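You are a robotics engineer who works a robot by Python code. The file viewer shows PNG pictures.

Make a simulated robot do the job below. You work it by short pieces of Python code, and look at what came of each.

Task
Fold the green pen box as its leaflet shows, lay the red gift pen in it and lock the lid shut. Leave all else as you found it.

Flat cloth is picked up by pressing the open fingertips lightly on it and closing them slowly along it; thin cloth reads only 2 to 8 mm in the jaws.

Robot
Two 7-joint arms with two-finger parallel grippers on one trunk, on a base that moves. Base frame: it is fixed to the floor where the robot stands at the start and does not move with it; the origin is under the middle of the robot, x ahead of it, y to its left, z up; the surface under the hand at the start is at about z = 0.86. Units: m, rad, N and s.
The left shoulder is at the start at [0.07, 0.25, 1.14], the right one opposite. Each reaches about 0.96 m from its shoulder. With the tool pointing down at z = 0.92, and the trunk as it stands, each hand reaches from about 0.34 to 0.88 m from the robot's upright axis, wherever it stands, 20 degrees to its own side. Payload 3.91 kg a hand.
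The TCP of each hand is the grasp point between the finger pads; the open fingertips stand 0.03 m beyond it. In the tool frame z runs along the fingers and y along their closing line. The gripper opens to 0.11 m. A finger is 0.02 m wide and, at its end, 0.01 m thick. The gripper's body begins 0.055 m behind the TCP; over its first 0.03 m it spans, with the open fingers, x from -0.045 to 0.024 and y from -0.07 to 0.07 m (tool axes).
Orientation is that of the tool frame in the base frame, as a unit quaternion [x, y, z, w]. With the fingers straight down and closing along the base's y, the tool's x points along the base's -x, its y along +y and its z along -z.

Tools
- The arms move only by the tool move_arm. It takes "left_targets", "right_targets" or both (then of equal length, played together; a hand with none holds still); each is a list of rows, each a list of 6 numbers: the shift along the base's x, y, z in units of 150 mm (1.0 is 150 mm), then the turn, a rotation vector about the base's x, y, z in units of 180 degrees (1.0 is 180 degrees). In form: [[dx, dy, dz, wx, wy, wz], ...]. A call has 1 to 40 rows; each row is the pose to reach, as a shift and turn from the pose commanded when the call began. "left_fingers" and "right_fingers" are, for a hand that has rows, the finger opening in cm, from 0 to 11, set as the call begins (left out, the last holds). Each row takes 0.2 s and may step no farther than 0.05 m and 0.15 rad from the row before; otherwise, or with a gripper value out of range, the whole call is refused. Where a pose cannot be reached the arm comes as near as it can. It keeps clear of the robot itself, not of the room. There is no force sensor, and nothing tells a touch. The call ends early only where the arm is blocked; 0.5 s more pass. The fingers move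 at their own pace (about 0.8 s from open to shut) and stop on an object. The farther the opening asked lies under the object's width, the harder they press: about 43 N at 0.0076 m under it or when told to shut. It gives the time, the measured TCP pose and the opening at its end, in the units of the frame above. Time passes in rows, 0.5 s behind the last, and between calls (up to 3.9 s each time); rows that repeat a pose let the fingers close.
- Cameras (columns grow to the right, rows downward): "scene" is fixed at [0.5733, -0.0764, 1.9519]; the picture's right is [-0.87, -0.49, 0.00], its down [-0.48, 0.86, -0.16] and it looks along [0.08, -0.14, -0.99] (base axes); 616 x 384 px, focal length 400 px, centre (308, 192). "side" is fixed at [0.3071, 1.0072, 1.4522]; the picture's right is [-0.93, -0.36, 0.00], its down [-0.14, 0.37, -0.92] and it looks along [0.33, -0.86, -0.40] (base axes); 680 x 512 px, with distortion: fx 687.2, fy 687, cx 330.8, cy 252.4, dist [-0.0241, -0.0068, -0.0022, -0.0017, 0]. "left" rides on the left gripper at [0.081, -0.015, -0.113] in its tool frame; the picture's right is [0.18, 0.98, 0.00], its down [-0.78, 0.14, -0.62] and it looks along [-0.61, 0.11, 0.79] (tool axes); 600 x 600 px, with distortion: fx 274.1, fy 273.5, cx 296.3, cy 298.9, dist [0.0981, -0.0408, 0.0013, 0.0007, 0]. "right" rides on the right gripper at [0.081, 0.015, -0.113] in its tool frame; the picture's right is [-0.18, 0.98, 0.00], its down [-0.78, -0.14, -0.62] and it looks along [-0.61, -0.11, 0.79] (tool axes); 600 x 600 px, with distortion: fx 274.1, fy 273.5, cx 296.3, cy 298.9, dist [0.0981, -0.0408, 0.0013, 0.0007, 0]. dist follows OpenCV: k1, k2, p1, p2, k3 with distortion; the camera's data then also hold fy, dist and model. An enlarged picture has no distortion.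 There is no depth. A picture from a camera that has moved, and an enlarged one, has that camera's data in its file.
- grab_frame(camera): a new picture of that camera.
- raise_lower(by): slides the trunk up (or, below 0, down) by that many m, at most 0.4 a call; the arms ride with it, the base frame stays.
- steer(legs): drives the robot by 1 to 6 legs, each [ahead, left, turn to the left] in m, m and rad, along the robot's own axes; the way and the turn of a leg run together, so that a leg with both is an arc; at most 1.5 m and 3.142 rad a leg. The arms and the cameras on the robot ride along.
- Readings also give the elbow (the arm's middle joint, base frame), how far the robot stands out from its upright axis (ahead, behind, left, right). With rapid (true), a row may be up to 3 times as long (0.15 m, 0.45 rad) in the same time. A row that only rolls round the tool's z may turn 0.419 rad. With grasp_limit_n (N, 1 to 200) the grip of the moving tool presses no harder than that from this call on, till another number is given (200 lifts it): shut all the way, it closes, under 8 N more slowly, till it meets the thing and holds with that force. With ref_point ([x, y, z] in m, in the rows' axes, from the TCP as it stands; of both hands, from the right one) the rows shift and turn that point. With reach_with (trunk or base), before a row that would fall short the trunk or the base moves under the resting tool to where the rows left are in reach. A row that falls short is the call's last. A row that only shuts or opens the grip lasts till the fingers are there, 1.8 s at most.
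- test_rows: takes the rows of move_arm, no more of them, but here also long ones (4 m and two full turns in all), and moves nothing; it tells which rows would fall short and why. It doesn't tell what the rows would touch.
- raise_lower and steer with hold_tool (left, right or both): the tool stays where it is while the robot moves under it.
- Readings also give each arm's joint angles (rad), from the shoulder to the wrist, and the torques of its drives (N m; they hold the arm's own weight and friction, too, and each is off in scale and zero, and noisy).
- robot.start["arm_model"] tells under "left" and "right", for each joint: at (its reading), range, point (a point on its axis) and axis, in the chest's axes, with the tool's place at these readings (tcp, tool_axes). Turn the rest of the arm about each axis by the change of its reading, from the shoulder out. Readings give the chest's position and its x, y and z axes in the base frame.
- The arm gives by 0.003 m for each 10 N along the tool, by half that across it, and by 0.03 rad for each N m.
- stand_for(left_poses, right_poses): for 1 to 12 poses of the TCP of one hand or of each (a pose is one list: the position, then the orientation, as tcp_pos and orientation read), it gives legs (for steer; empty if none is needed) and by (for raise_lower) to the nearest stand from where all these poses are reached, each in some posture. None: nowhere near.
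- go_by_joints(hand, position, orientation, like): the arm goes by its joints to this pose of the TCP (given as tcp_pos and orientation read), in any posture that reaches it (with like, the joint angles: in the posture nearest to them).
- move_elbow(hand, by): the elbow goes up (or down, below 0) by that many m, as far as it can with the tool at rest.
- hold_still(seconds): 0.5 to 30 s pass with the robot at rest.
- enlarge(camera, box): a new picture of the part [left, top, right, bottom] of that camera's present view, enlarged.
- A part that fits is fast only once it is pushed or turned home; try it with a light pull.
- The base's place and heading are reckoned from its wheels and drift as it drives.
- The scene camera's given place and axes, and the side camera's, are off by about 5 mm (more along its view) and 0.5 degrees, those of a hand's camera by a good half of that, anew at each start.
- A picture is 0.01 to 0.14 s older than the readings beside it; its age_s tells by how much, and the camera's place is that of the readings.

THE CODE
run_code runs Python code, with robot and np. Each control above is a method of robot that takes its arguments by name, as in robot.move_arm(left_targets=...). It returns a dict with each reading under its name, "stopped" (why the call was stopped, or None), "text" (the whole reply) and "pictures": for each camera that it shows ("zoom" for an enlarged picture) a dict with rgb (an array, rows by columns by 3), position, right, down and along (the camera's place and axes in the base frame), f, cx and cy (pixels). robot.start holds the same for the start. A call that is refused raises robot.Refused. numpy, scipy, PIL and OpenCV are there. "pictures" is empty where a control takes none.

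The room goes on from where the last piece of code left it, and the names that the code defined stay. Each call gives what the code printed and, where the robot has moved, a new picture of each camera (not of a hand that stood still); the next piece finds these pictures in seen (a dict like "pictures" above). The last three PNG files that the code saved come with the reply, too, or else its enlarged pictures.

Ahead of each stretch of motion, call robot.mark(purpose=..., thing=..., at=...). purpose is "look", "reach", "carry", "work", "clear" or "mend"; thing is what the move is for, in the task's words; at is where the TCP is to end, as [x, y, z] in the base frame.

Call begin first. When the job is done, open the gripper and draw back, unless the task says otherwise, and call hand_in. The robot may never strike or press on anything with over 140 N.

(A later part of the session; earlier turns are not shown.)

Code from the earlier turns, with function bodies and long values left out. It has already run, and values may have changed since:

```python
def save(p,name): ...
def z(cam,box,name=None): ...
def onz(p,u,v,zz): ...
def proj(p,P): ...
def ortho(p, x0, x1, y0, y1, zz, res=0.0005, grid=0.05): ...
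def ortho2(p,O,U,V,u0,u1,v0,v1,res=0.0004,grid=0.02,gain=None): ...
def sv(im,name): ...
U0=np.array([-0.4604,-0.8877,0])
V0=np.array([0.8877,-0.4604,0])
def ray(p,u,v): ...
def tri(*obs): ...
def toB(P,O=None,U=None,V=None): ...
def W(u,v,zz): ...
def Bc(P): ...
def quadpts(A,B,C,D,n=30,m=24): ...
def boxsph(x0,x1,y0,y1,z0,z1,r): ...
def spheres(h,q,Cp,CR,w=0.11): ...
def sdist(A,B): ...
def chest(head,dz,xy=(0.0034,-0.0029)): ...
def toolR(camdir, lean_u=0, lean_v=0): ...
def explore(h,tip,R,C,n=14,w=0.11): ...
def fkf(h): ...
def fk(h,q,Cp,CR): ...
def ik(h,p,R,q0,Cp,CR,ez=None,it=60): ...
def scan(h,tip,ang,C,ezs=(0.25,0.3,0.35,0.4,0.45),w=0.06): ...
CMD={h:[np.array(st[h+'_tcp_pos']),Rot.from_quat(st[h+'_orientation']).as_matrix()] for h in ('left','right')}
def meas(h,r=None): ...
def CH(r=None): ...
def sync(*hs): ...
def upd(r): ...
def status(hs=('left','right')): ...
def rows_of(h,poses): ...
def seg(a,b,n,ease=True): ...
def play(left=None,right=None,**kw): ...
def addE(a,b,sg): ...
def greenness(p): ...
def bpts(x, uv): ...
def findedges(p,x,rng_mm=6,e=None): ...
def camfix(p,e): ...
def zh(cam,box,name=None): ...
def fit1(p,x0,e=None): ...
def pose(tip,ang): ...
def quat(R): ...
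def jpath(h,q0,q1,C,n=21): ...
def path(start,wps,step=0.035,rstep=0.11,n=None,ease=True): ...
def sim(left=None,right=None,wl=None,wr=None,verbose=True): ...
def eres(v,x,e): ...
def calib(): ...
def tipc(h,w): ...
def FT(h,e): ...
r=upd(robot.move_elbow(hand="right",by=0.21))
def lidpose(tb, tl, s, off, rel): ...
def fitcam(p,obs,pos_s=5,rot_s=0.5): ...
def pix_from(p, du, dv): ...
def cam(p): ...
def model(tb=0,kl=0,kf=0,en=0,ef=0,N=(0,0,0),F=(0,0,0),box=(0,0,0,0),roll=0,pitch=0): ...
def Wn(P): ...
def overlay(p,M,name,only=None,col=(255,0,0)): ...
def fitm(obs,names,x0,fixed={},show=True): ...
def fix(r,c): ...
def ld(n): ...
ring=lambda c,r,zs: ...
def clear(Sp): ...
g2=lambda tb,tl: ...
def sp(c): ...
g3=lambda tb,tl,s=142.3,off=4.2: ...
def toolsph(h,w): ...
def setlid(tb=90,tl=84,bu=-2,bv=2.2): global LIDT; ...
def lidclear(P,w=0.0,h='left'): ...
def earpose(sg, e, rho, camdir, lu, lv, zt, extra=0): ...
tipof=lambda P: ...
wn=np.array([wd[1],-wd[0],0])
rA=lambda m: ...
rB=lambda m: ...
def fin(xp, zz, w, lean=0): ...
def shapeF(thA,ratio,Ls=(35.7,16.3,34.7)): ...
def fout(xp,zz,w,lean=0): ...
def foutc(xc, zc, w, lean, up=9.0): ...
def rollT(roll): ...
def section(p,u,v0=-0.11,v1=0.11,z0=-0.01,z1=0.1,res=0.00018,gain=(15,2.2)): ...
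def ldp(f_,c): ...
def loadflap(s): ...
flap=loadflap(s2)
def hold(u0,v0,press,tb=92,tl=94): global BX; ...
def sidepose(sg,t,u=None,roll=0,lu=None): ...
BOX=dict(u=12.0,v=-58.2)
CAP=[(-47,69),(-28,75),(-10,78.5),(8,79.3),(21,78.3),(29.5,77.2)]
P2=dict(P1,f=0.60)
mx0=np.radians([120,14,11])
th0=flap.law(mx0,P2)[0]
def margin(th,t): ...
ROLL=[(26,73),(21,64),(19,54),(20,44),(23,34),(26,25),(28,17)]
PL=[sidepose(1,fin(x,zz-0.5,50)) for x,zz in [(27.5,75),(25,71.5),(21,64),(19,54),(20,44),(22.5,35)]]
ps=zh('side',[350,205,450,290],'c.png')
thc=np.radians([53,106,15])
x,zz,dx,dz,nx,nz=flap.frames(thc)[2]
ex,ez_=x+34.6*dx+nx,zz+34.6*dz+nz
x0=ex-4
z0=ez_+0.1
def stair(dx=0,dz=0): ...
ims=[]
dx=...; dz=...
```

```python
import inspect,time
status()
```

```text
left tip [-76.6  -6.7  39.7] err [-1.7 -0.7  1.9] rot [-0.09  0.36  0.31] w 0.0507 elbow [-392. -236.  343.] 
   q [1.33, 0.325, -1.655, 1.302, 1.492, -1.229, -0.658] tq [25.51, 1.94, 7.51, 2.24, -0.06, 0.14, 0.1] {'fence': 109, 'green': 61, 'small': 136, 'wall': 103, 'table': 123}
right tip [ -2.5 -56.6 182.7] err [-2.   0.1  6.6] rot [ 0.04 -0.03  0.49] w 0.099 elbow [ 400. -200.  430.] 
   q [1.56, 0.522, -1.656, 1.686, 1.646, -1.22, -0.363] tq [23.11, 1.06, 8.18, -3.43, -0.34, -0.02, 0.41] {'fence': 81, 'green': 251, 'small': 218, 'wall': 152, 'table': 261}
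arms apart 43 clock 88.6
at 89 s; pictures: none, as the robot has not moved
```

```python
ps=zh('side',[350,205,450,290],'a.png')
pl=zh('left',[100,0,450,345],'b.png')
pr=zh('right',[130,40,480,350],'c.png')
```

```text
at 89 s; pictures: a.png, b.png, c.png
```

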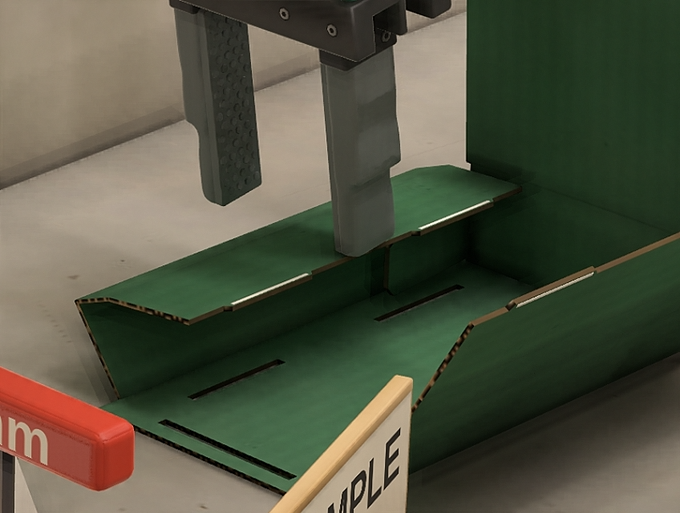

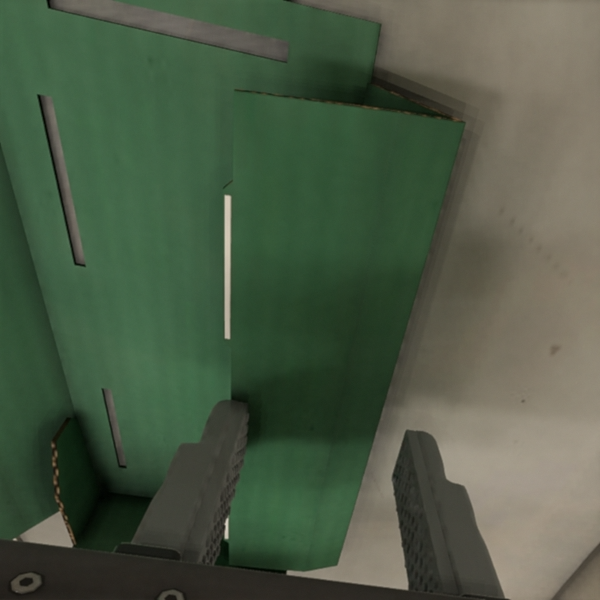

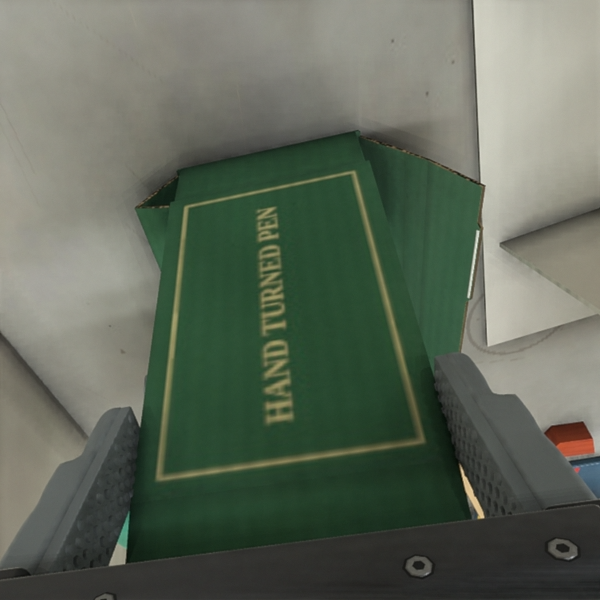

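```python
wp=[sidepose(1,fin(22,27.5,50)),sidepose(1,fin(22.7,22,50))]
robot.mark(purpose='work',thing='far side wall of the green pen box',at=[float(x) for x in wp[-1][0]])
P=path(CMD['left'],wp,step=0.004)
sim(left=P)
r=play(left=P); print(r['stopped']); status()
ps=zh('side',[350,205,450,290],'a.png')
pl=zh('left',[100,0,450,345],'b.png')
```

```text
Traceback (most recent call last):
  File "code88", line 5, in <module>
    sim(left=P)
    ~~~^^^^^^^^
  File "code20", line 26, in sim
    for k,v in clear(Sp[h]).items():
               ~~~~~^^^^^^^
  File "code35", line 5, in clear
    d=_clear(Sp); big=Sp[:,3]>0.0075; d['table']=round(1000*float((Sp[big,2]-Sp[big,3]).min()-ZT)); return d
  File "code11", line 41, in clear
    d['wall']=float((-(Sp[:,:3]-wp)@wn-Sp[:,3]).min())
                       ~~~~~~~~^~~
ValueError: setting an array element with a sequence. The requested array has an inhomogeneous shape after 3 dimensions. The detected shape was (2, 2, 3) + inhomogeneous part.
at 89 s; pictures: none, as the robot has not moved
```

```python
WPS=wp
print(wn, wn@U0, wn@V0)
wp=W(0,157,0)
status()
```

```text
[ 0.9062 -0.4227  0.    ] -0.04196257376518863 0.9991088991711571
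left tip [-76.6  -6.7  39.7] err [-1.7 -0.7  1.9] rot [-0.09  0.36  0.31] w 0.0507 elbow [-392. -236.  343.] 
   q [1.33, 0.325, -1.655, 1.302, 1.492, -1.229, -0.658] tq [25.51, 1.94, 7.51, 2.24, -0.06, 0.14, 0.1] {'fence': 109, 'green': 61, 'small': 136, 'wall': 103, 'table': 123}
right tip [ -2.5 -56.6 182.7] err [-2.   0.1  6.6] rot [ 0.04 -0.03  0.49] w 0.099 elbow [ 400. -200.  430.] 
   q [1.56, 0.522, -1.656, 1.686, 1.646, -1.22, -0.363] tq [23.11, 1.06, 8.18, -3.43, -0.34, -0.02, 0.41] {'fence': 81, 'green': 251, 'small': 218, 'wall': 152, 'table': 261}
arms apart 43 clock 88.6
at 89 s; pictures: none, as the robot has not moved
```

```python
robot.mark(purpose='work',thing='far side wall of the green pen box',at=[float(x) for x in WPS[-1][0]])
P=path(CMD['left'],WPS,step=0.004)
sim(left=P)
r=play(left=P); print(r['stopped']); status()
ps=zh('side',[350,205,450,290],'a.png')
pl=zh('left',[100,0,450,345],'b.png')
```

```text
4 rows {('l', 'fence'): (107, 2), ('l', 'green'): (58, 2), ('l', 'small'): (131, 3), ('l', 'wall'): (100, 0), ('l', 'table'): (107, 3), 'arms': (45, 0)} {'left': (array([ 1.31,  0.31, -1.66,  1.27,  1.48, -1.21, -0.68]), array([-384., -238.,  332.])), 'right': (array([ 1.56,  0.52, -1.66,  1.69,  1.65, -1.22, -0.36]), array([ 399., -201.,  429.]))}
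None
left tip [-76.7  -6.   26.5] err [-1.8  0.4  1.2] rot [0.03 0.56 0.03] w 0.0509 elbow [-389. -242.  334.] 
   q [1.311, 0.316, -1.658, 1.279, 1.482, -1.216, -0.67] tq [26.18, -0.2, 8.5, 1.77, -0.29, 0.63, 0.23] {'fence': 108, 'green': 57, 'small': 132, 'wall': 102, 'table': 109}
right tip [ -1.9 -57.4 182.9] err [-1.4 -0.8  6.8] rot [ 0.05 -0.    0.34] w 0.099 elbow [ 400. -200.  430.] 
   q [1.559, 0.522, -1.655, 1.686, 1.646, -1.216, -0.363] tq [23.73, 1.03, 7.77, -3.33, -0.27, -0.29, 0.4] {'fence': 81, 'green': 250, 'small': 217, 'wall': 152, 'table': 261}
arms apart 49 clock 89.8
at 90 s; pictures: scene, left, side, a.png, b.png
```

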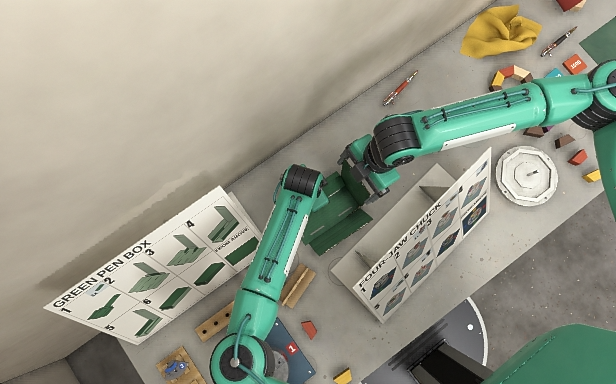

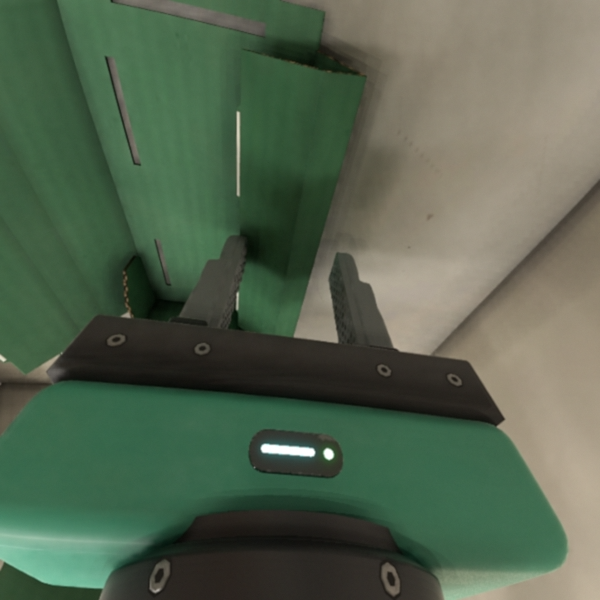

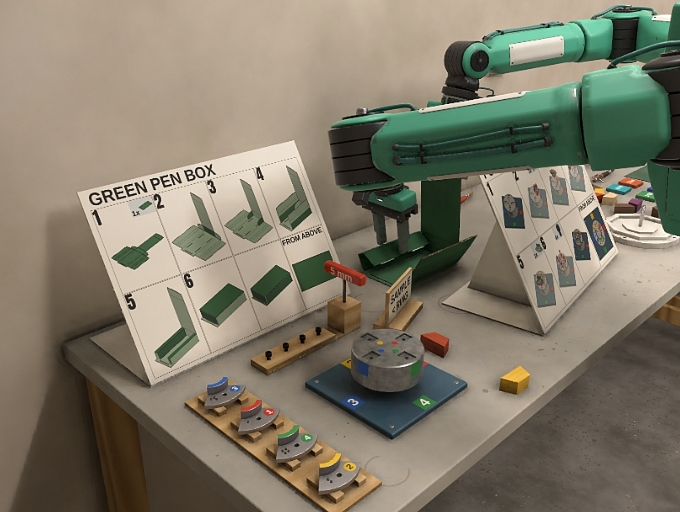

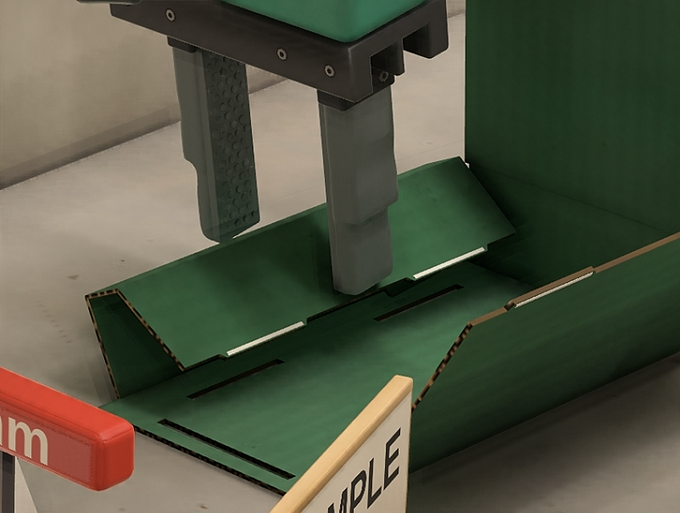

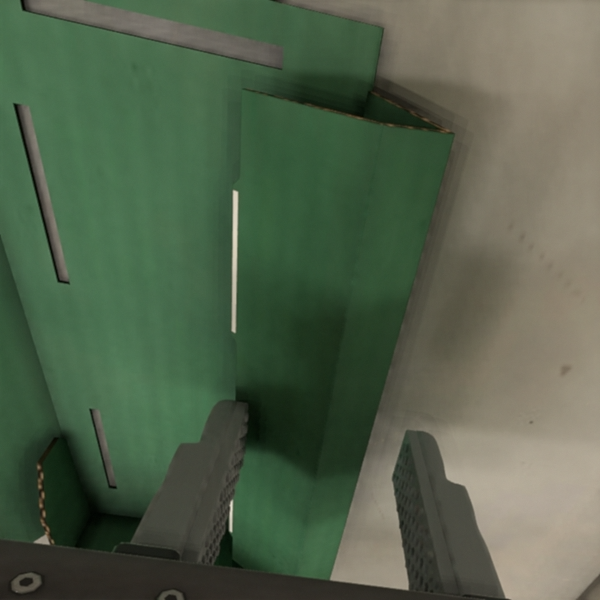

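```python
im=section(ps,BOX['u']-173,-0.07,0.04,-0.01,0.07,res=0.00014)
sv(im,'a.png')
```

```text
at 90 s; pictures: a.png
```

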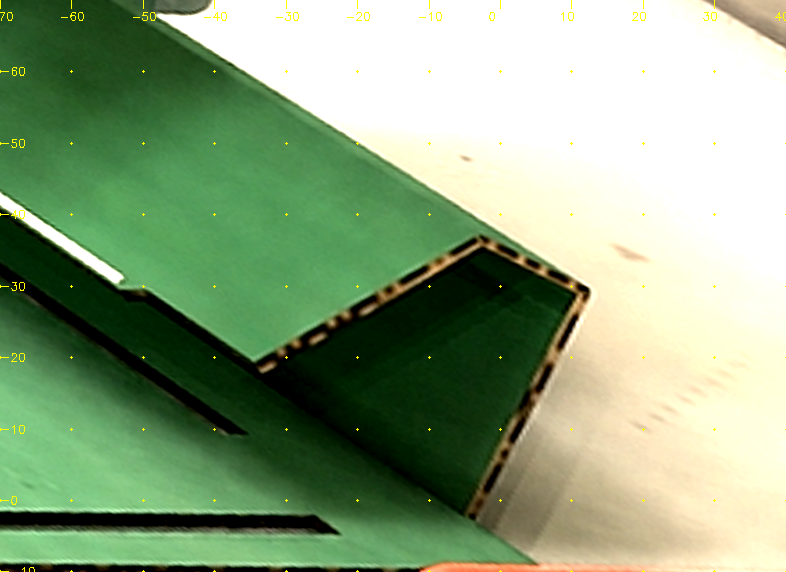

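```python
WPS=[sidepose(1,fin(23.3,18.5,50)),sidepose(1,fin(24,15.5,50))]
P=path(CMD['left'],WPS,step=0.004)
r=play(left=P); print(r['stopped']); status(('left',))
ps=zh('side',[350,205,450,290],'a.png')
pl=zh('left',[100,0,450,345],'b.png')
sv(section(ps,BOX['u']-173,-0.07,0.04,-0.01,0.07,res=0.00014),'c.png')
```

```text
None
left tip [-75.7  -6.8  19.3] err [-0.7  0.8  0.5] rot [0.06 0.31 0.15] w 0.0508 elbow [-386. -238.  329.] 
   q [1.302, 0.314, -1.662, 1.278, 1.473, -1.208, -0.668] tq [25.69, -1.47, 8.4, 2.09, -0.04, 0.73, 0.07] {'fence': 106, 'green': 57, 'small': 127, 'wall': 104, 'table': 103}
arms apart 51 clock 90.7
at 91 s; pictures: scene, left, side, a.png, b.png, c.png
```

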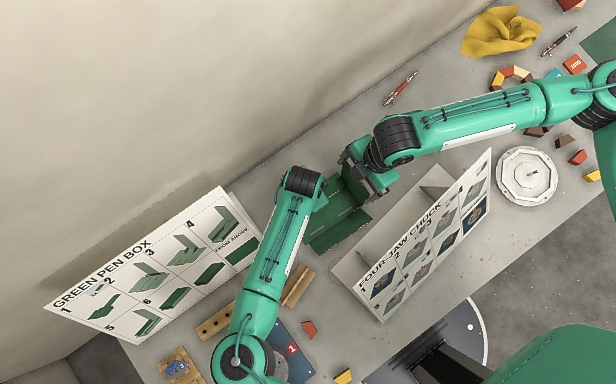

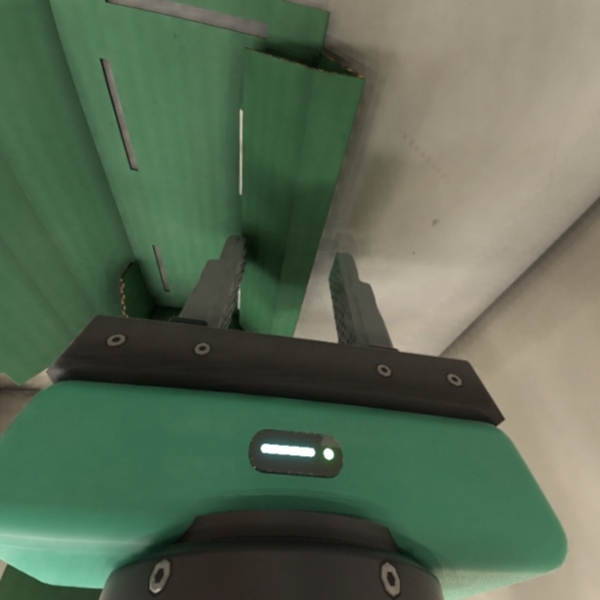

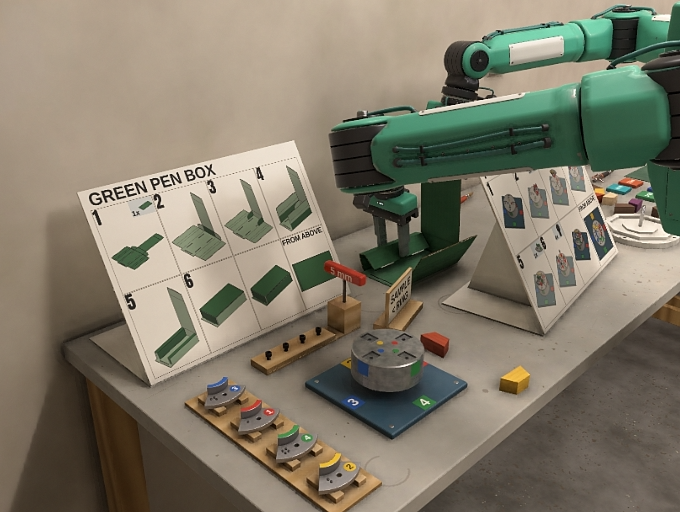

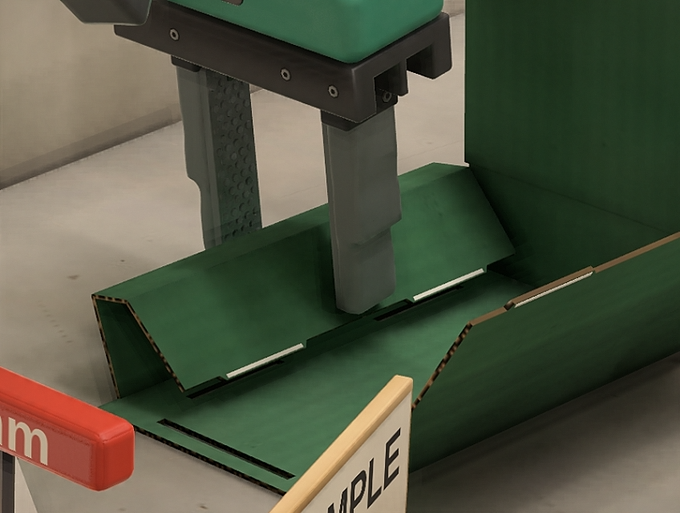

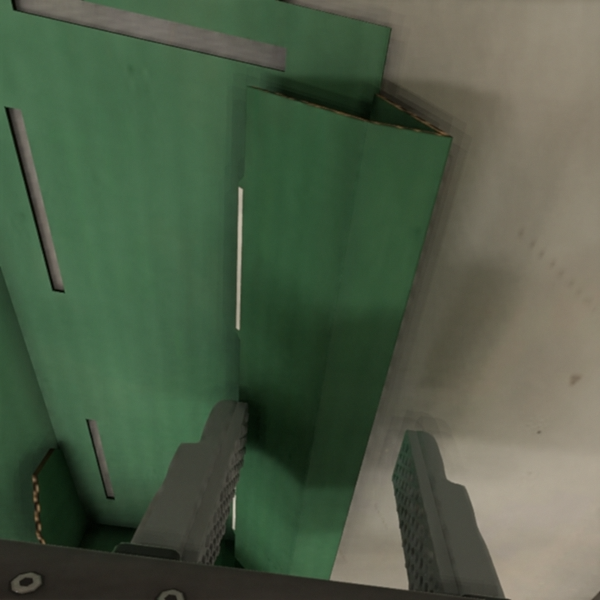

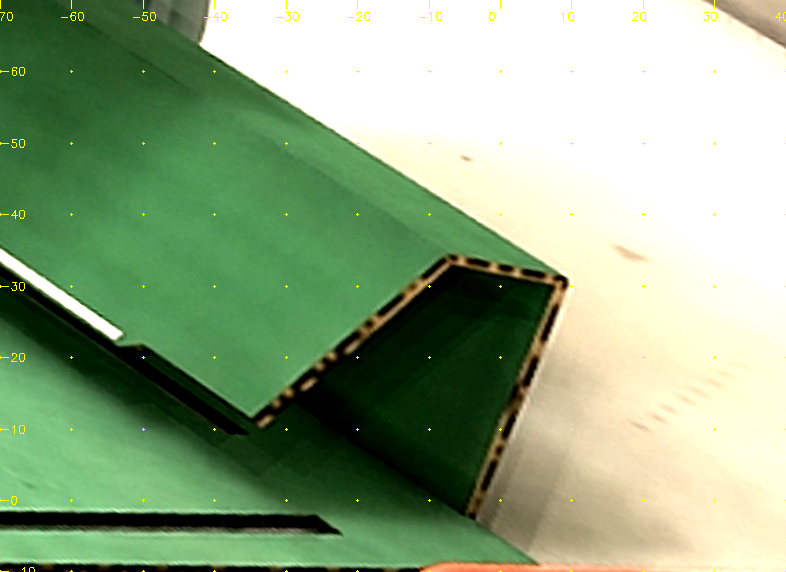

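```python
P=path(CMD['left'],[sidepose(1,(5,13,40,0))],n=2)
r=play(left=P,left_fingers=4.0); print(r['stopped']); status(('left',))
ps=zh('side',[350,205,450,290],'a.png')
pl=zh('left',[100,0,450,345],'b.png')
sv(section(ps,BOX['u']-173,-0.07,0.04,-0.01,0.07,res=0.00014),'c.png')
```

```text
None
left tip [-74.4 -14.1  18.7] err [ 0.6 -0.6  2.4] rot [0.06 0.31 0.15] w 0.0398 elbow [-390. -244.  331.] 
   q [1.297, 0.325, -1.665, 1.304, 1.464, -1.204, -0.651] tq [27.03, 1.21, 8.75, 1.9, -0.15, 0.42, 0.07] {'fence': 104, 'green': 59, 'small': 122, 'wall': 111, 'table': 100}
arms apart 50 clock 91.4
at 91 s; pictures: scene, left, side, a.png, b.png, c.png
```

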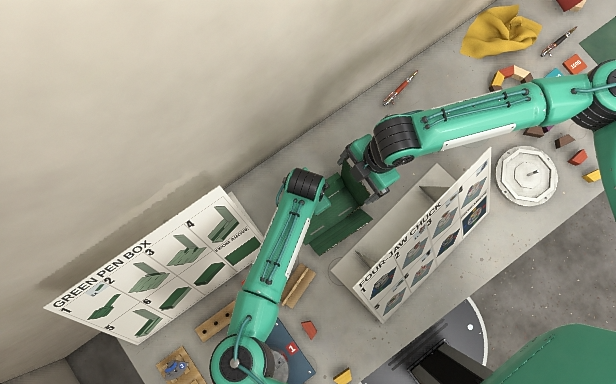

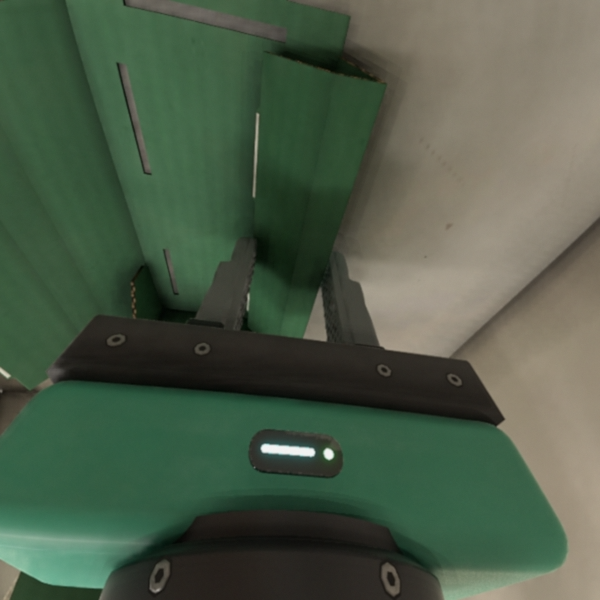

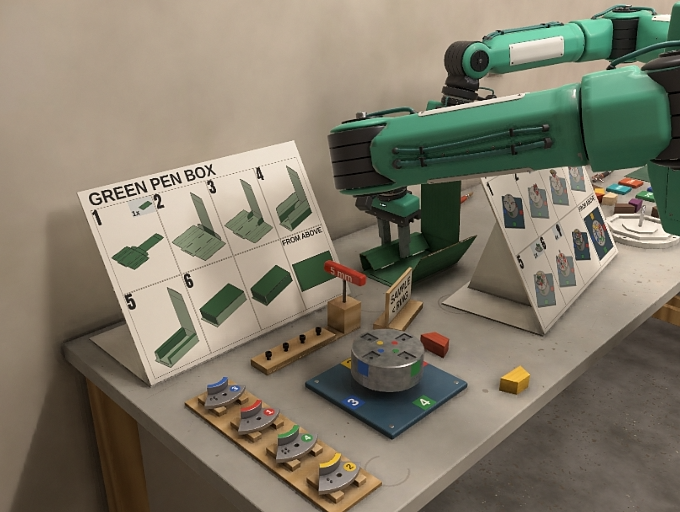

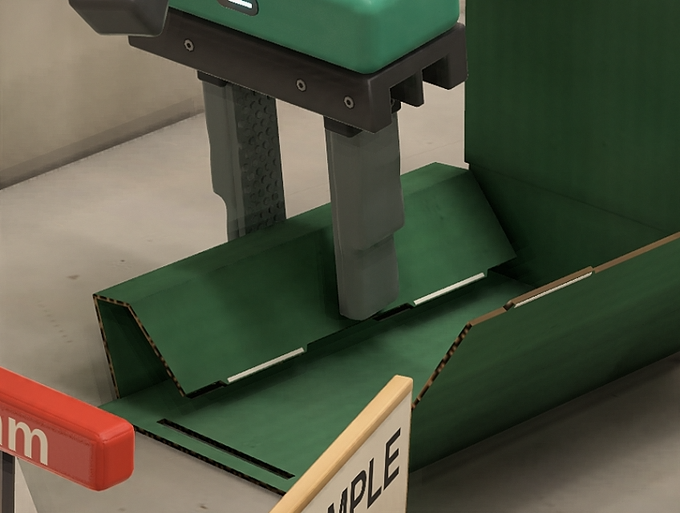

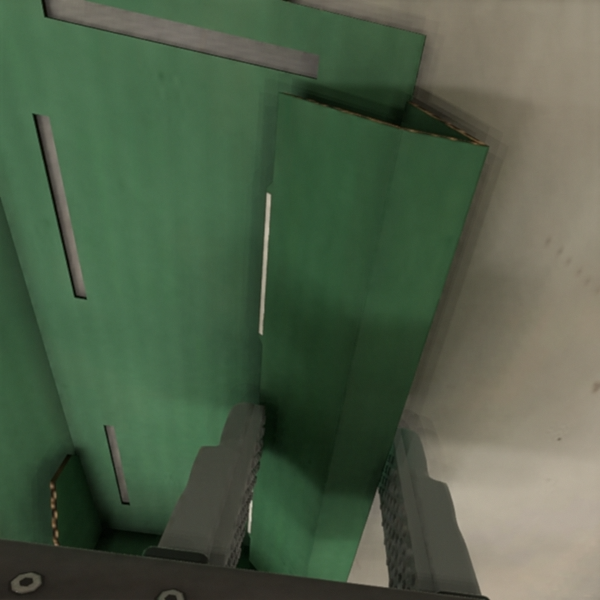

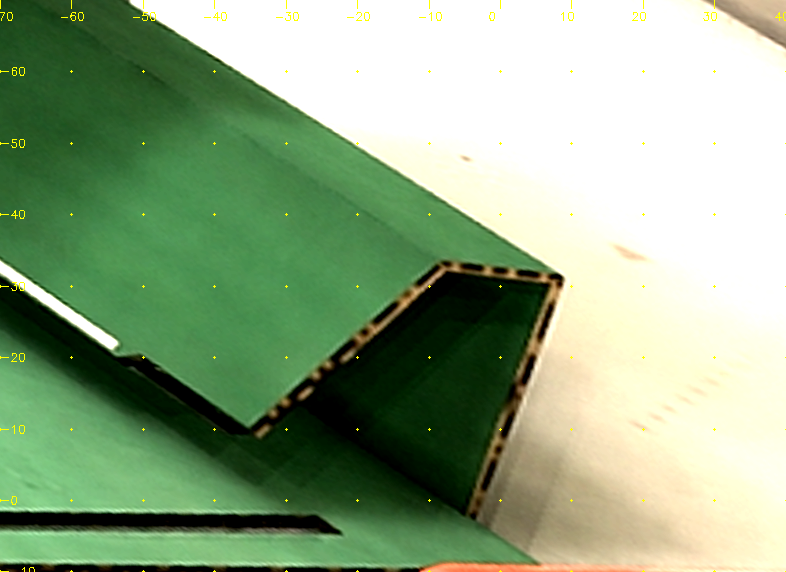

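```python
P=path(CMD['left'],[sidepose(1,(7.3,10.5,30,0))],n=2)
r=play(left=P,left_fingers=3.0); print(r['stopped']); status(('left',))
ps=zh('side',[350,205,450,290],'a.png')
pl=zh('left',[100,0,450,345],'b.png')
sv(section(ps,BOX['u']-173,-0.07,0.04,-0.01,0.07,res=0.00014),'c.png')
```

```text
None
left tip [-74.5 -14.5  18.4] err [0.3 1.2 4.6] rot [-0.34  0.07  0.08] w 0.0304 elbow [-393. -240.  334.] 
   q [1.306, 0.328, -1.684, 1.311, 1.47, -1.182, -0.644] tq [24.2, -0.68, 6.98, 3.07, 0.54, 0.13, 0.15] {'fence': 104, 'green': 59, 'small': 122, 'wall': 112, 'table': 101}
arms apart 51 clock 92.0
at 92 s; pictures: scene, left, side, a.png, b.png, c.png
```

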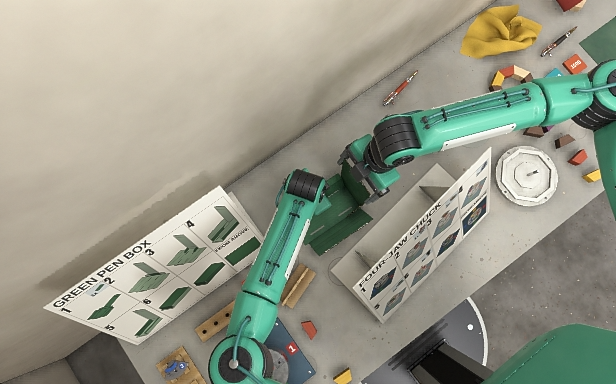

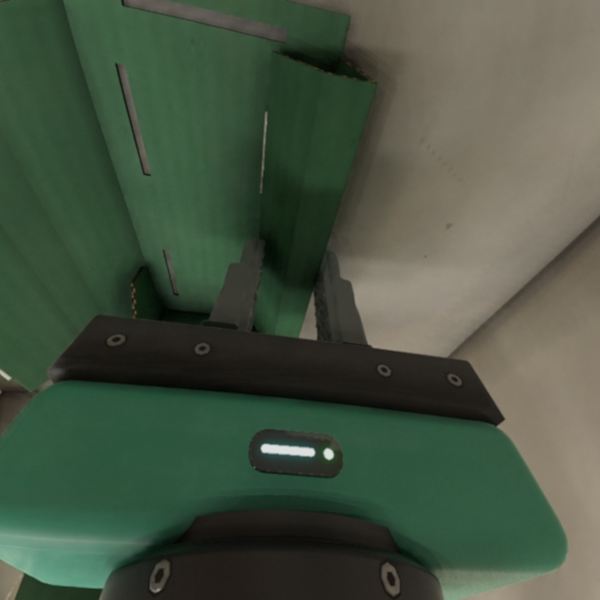

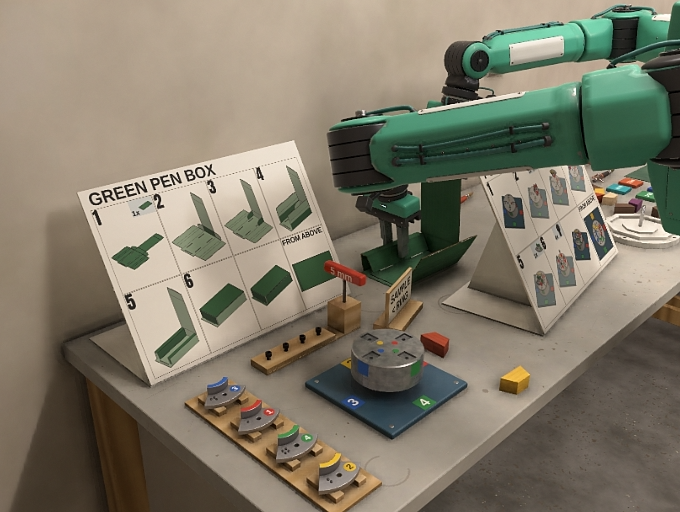

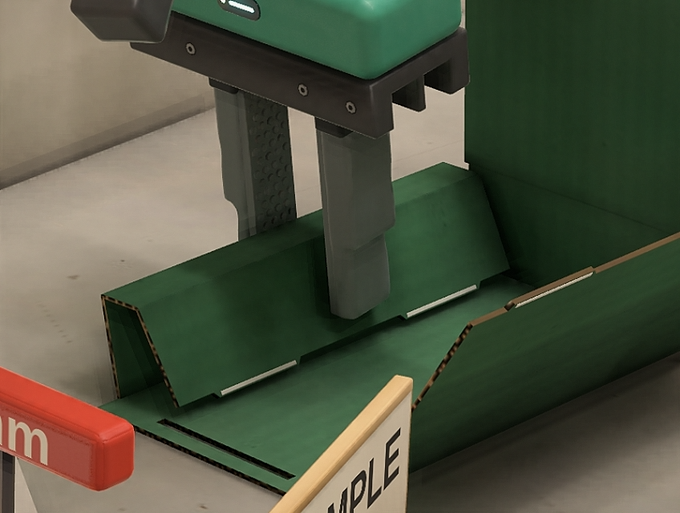

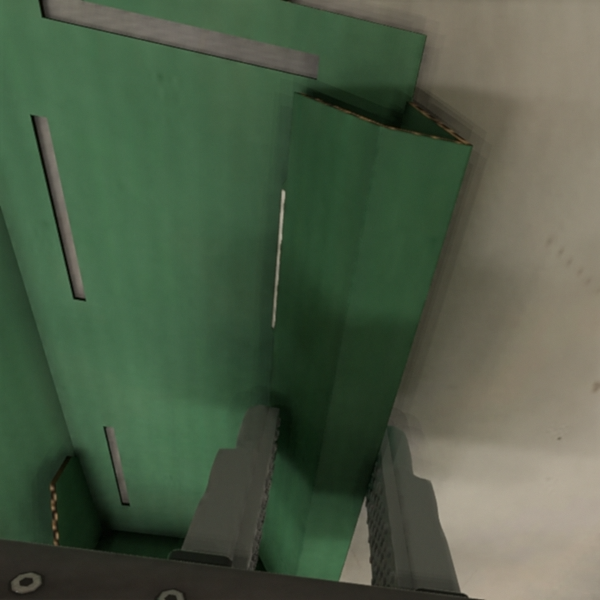

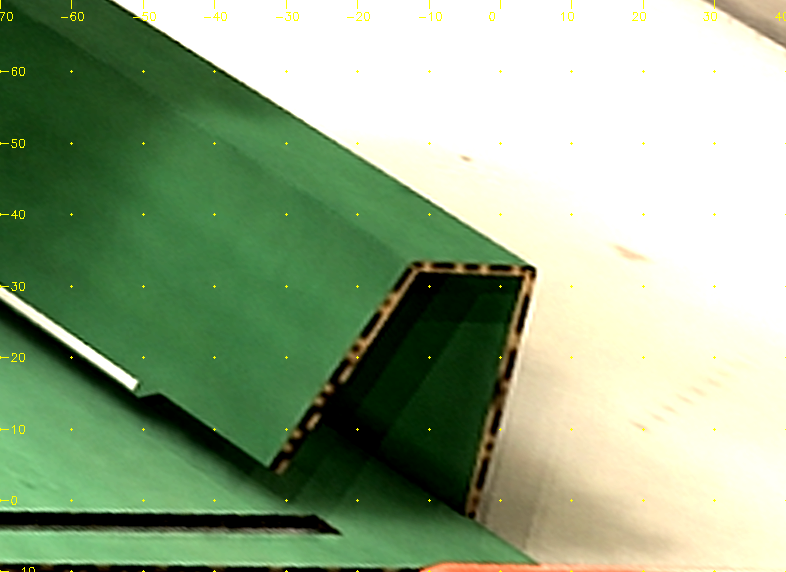

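```python
P=path(CMD['left'],[sidepose(1,(7.6,11.5,22,0))],n=2)
r=play(left=P,left_fingers=2.2); print(r['stopped']); status(('left',))
ps=zh('side',[350,205,450,290],'a.png')
pl=zh('left',[100,0,450,345],'b.png')
sv(section(ps,BOX['u']-173,-0.07,0.04,-0.01,0.07,res=0.00014),'c.png')
```

```text
None
left tip [-74.4 -16.5  16.5] err [ 0.6 -0.3  1.7] rot [0.05 0.3  0.05] w 0.0221 elbow [-390. -240.  332.] 
   q [1.306, 0.325, -1.686, 1.309, 1.471, -1.19, -0.644] tq [26.72, 0.26, 9.02, 2.44, -0.09, 0.46, 0.2] {'fence': 104, 'green': 59, 'small': 121, 'wall': 112, 'table': 100}
arms apart 51 clock 93.4
at 93 s; pictures: scene, left, side, a.png, b.png, c.png
```

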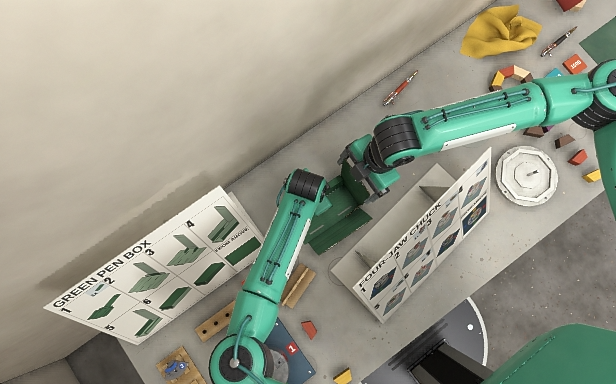

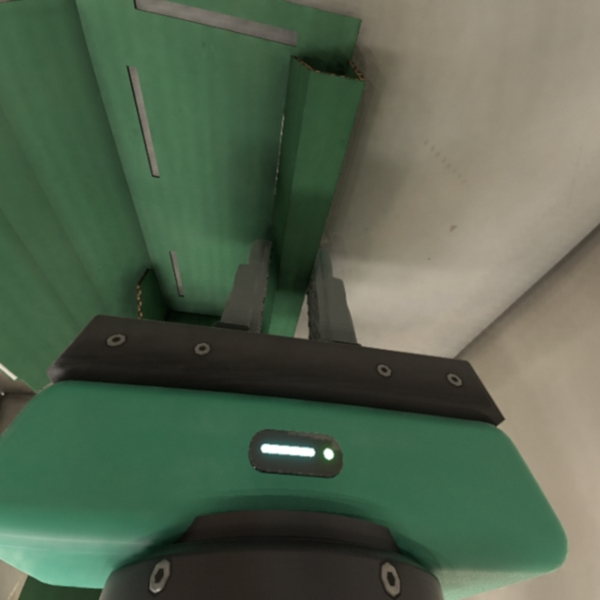

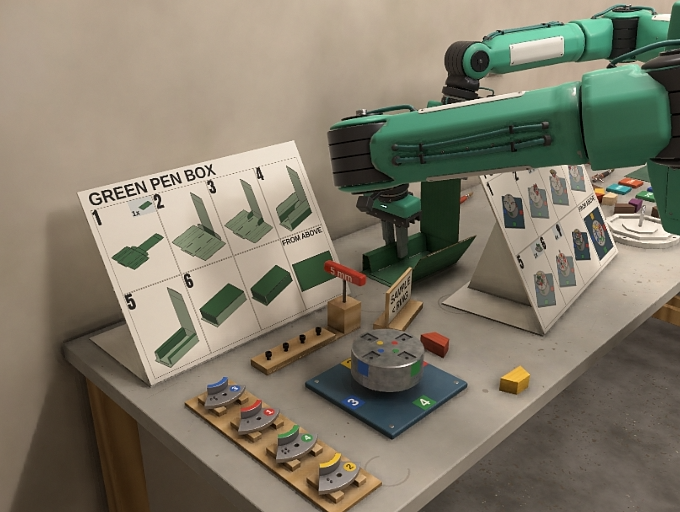

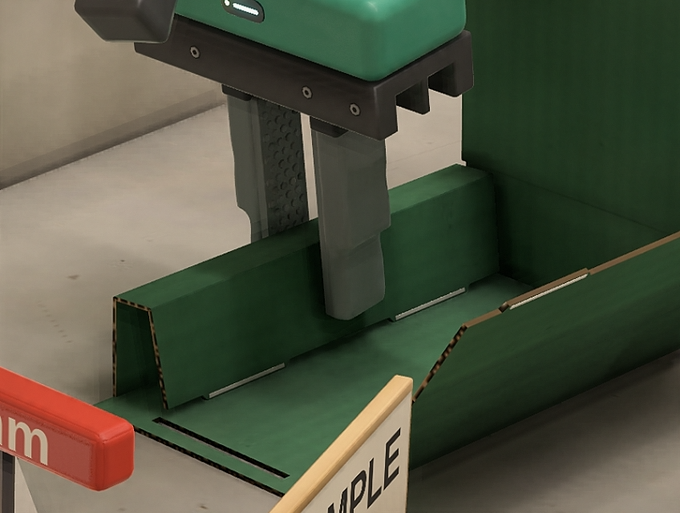

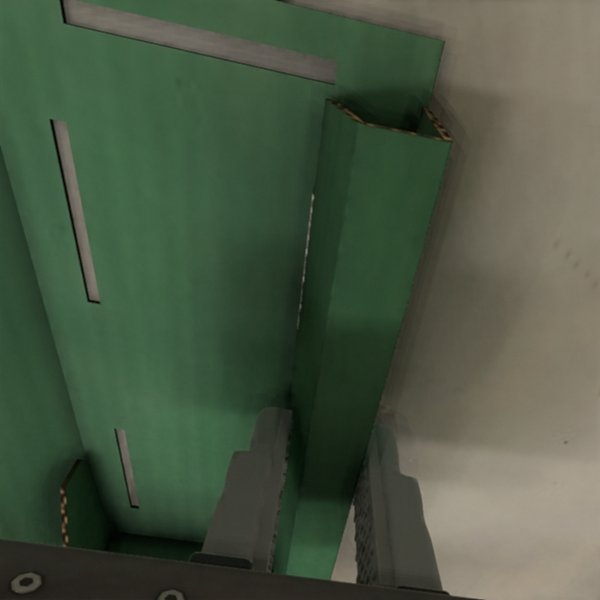

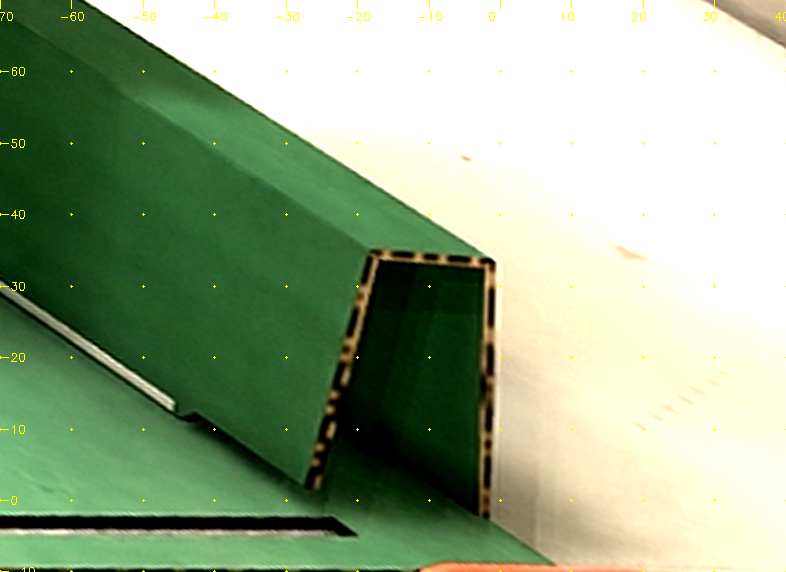

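```python
BOX['v']=-56.7
P=path(CMD['left'],[sidepose(1,(7.2,11.5,18,0)),sidepose(1,(7.0,10,18,0))],n=3)
r=play(left=P,left_fingers=1.6); print(r['stopped']); status()
ps=zh('side',[350,205,450,290],'a.png')
pl=zh('left',[100,0,450,345],'b.png')
sv(section(ps,BOX['u']-173,-0.07,0.04,-0.01,0.07,res=0.00014),'c.png')
```

```text
None
left tip [-74.5 -13.3  15.8] err [0.4 0.5 2.5] rot [-0.17  0.03  0.17] w 0.0174 elbow [-390. -240.  332.] 
   q [1.304, 0.325, -1.684, 1.304, 1.47, -1.185, -0.649] tq [25.52, -0.11, 8.16, 2.43, 0.09, 0.43, 0.08] {'fence': 104, 'green': 58, 'small': 122, 'wall': 111, 'table': 99}
right tip [ -1.4 -58.3 182.5] err [-0.9 -1.8  6.4] rot [-0.09 -0.24  0.46] w 0.099 elbow [ 402. -203.  430.] 
   q [1.559, 0.522, -1.658, 1.688, 1.639, -1.215, -0.361] tq [23.62, 0.84, 8.36, -3.36, 0.02, -0.2, 0.46] {'fence': 81, 'green': 250, 'small': 217, 'wall': 151, 'table': 261}
arms apart 52 clock 94.5
at 95 s; pictures: scene, left, side, a.png, b.png, c.png
```

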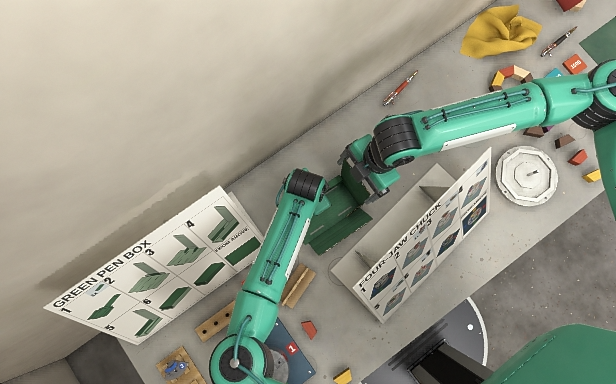

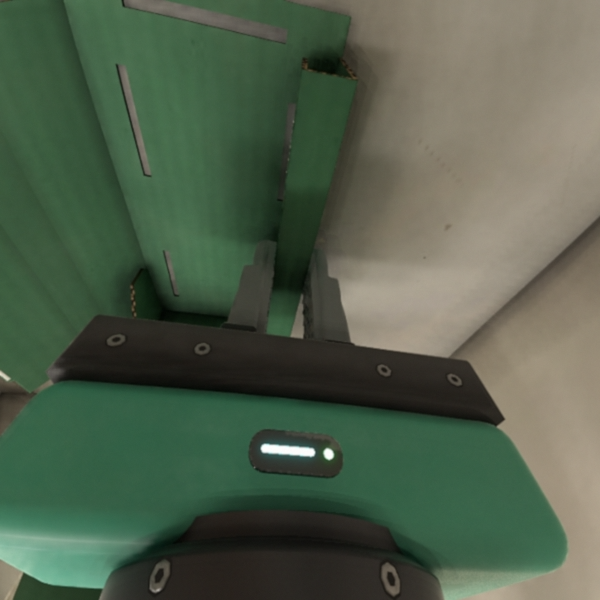

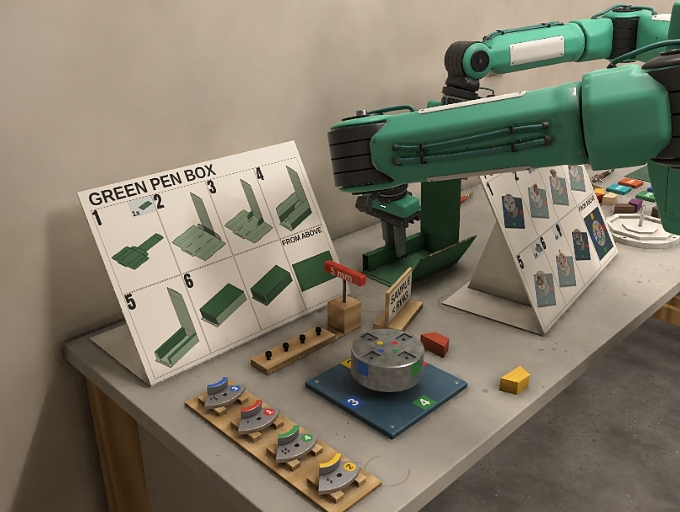

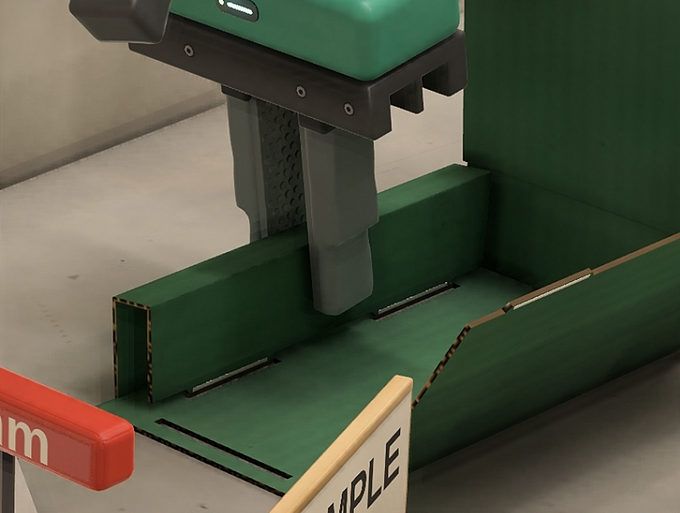

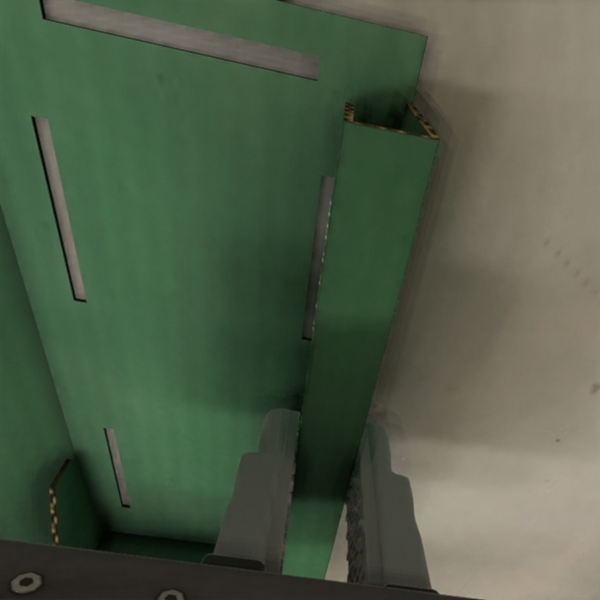

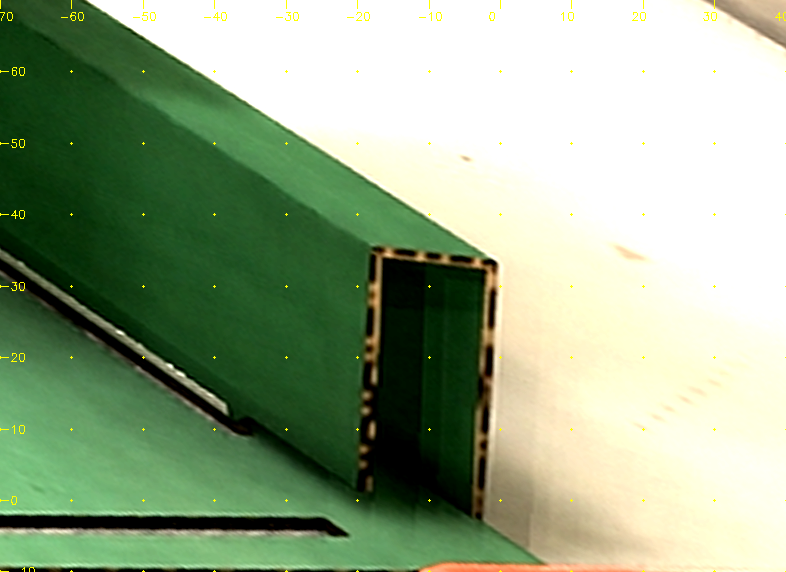

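```python
p1=zh('side',[362,255,402,280]); p2=zh('side',[395,238,430,262]); p3=zh('left',[250,40,370,220])
def g(p,a=10,b=3): return np.clip((np.asarray(p['rgb']).astype(float)-a)*b,0,255).astype(np.uint8)
sv(g(p1),'a.png'); sv(g(p2),'b.png'); sv(g(p3,10,2.2),'c.png')
```

```text
at 95 s; pictures: a.png, b.png, c.png
```

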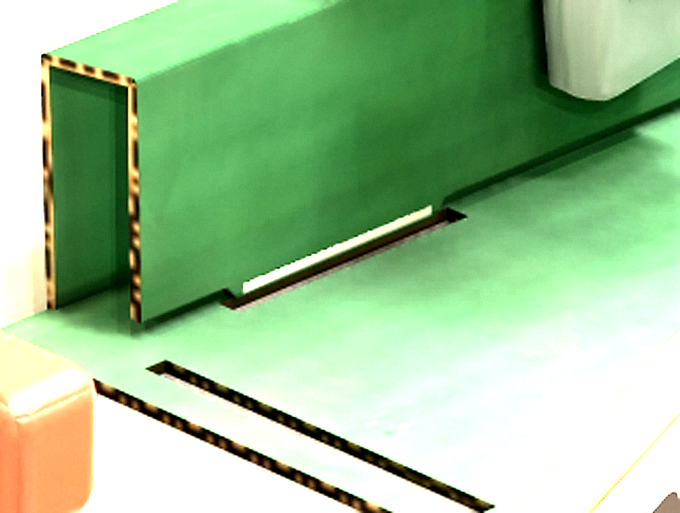

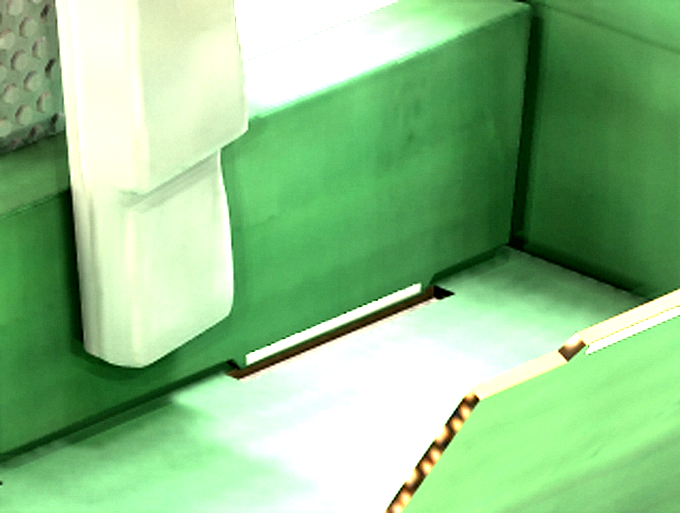

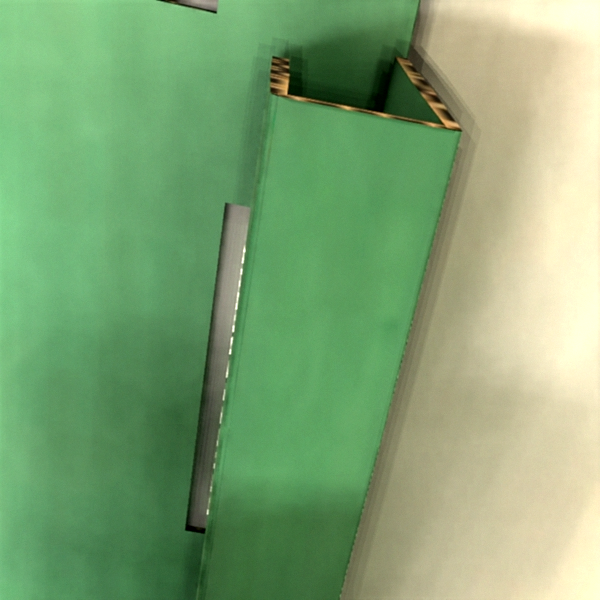

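```python
P=path(CMD['left'],[sidepose(1,(7.8,8.5,18,0)),sidepose(1,(7.8,3.5,18,0))],n=4)
r=play(left=P); print(r['stopped']); status()
p1=zh('side',[362,255,402,280]); p2=zh('side',[395,238,430,262]); p3=zh('left',[250,40,370,220])
sv(g(p1),'a.png'); sv(g(p2),'b.png'); sv(g(p3,10,2.2),'c.png')
```

```text
None
left tip [-75.7 -13.3  11. ] err [-0.8  1.3  4.2] rot [-0.27 -0.02  0.34] w 0.0178 elbow [-389. -238.  329.] 
   q [1.297, 0.319, -1.682, 1.295, 1.464, -1.18, -0.649] tq [21.01, -0.8, 6.51, 1.43, -0.05, 0.11, -0.05] {'fence': 102, 'green': 59, 'small': 120, 'wall': 112, 'table': 96}
right tip [ -2.2 -57.  181.5] err [-1.7 -0.6  5.4] rot [-0.27 -0.35  0.33] w 0.099 elbow [ 400. -199.  428.] 
   q [1.557, 0.522, -1.658, 1.688, 1.639, -1.213, -0.363] tq [24.2, 0.34, 8.26, -3.49, 0.09, -0.35, 0.55] {'fence': 80, 'green': 250, 'small': 216, 'wall': 153, 'table': 260}
arms apart 50 clock 95.7
at 96 s; pictures: scene, left, side, a.png, b.png, c.png
```

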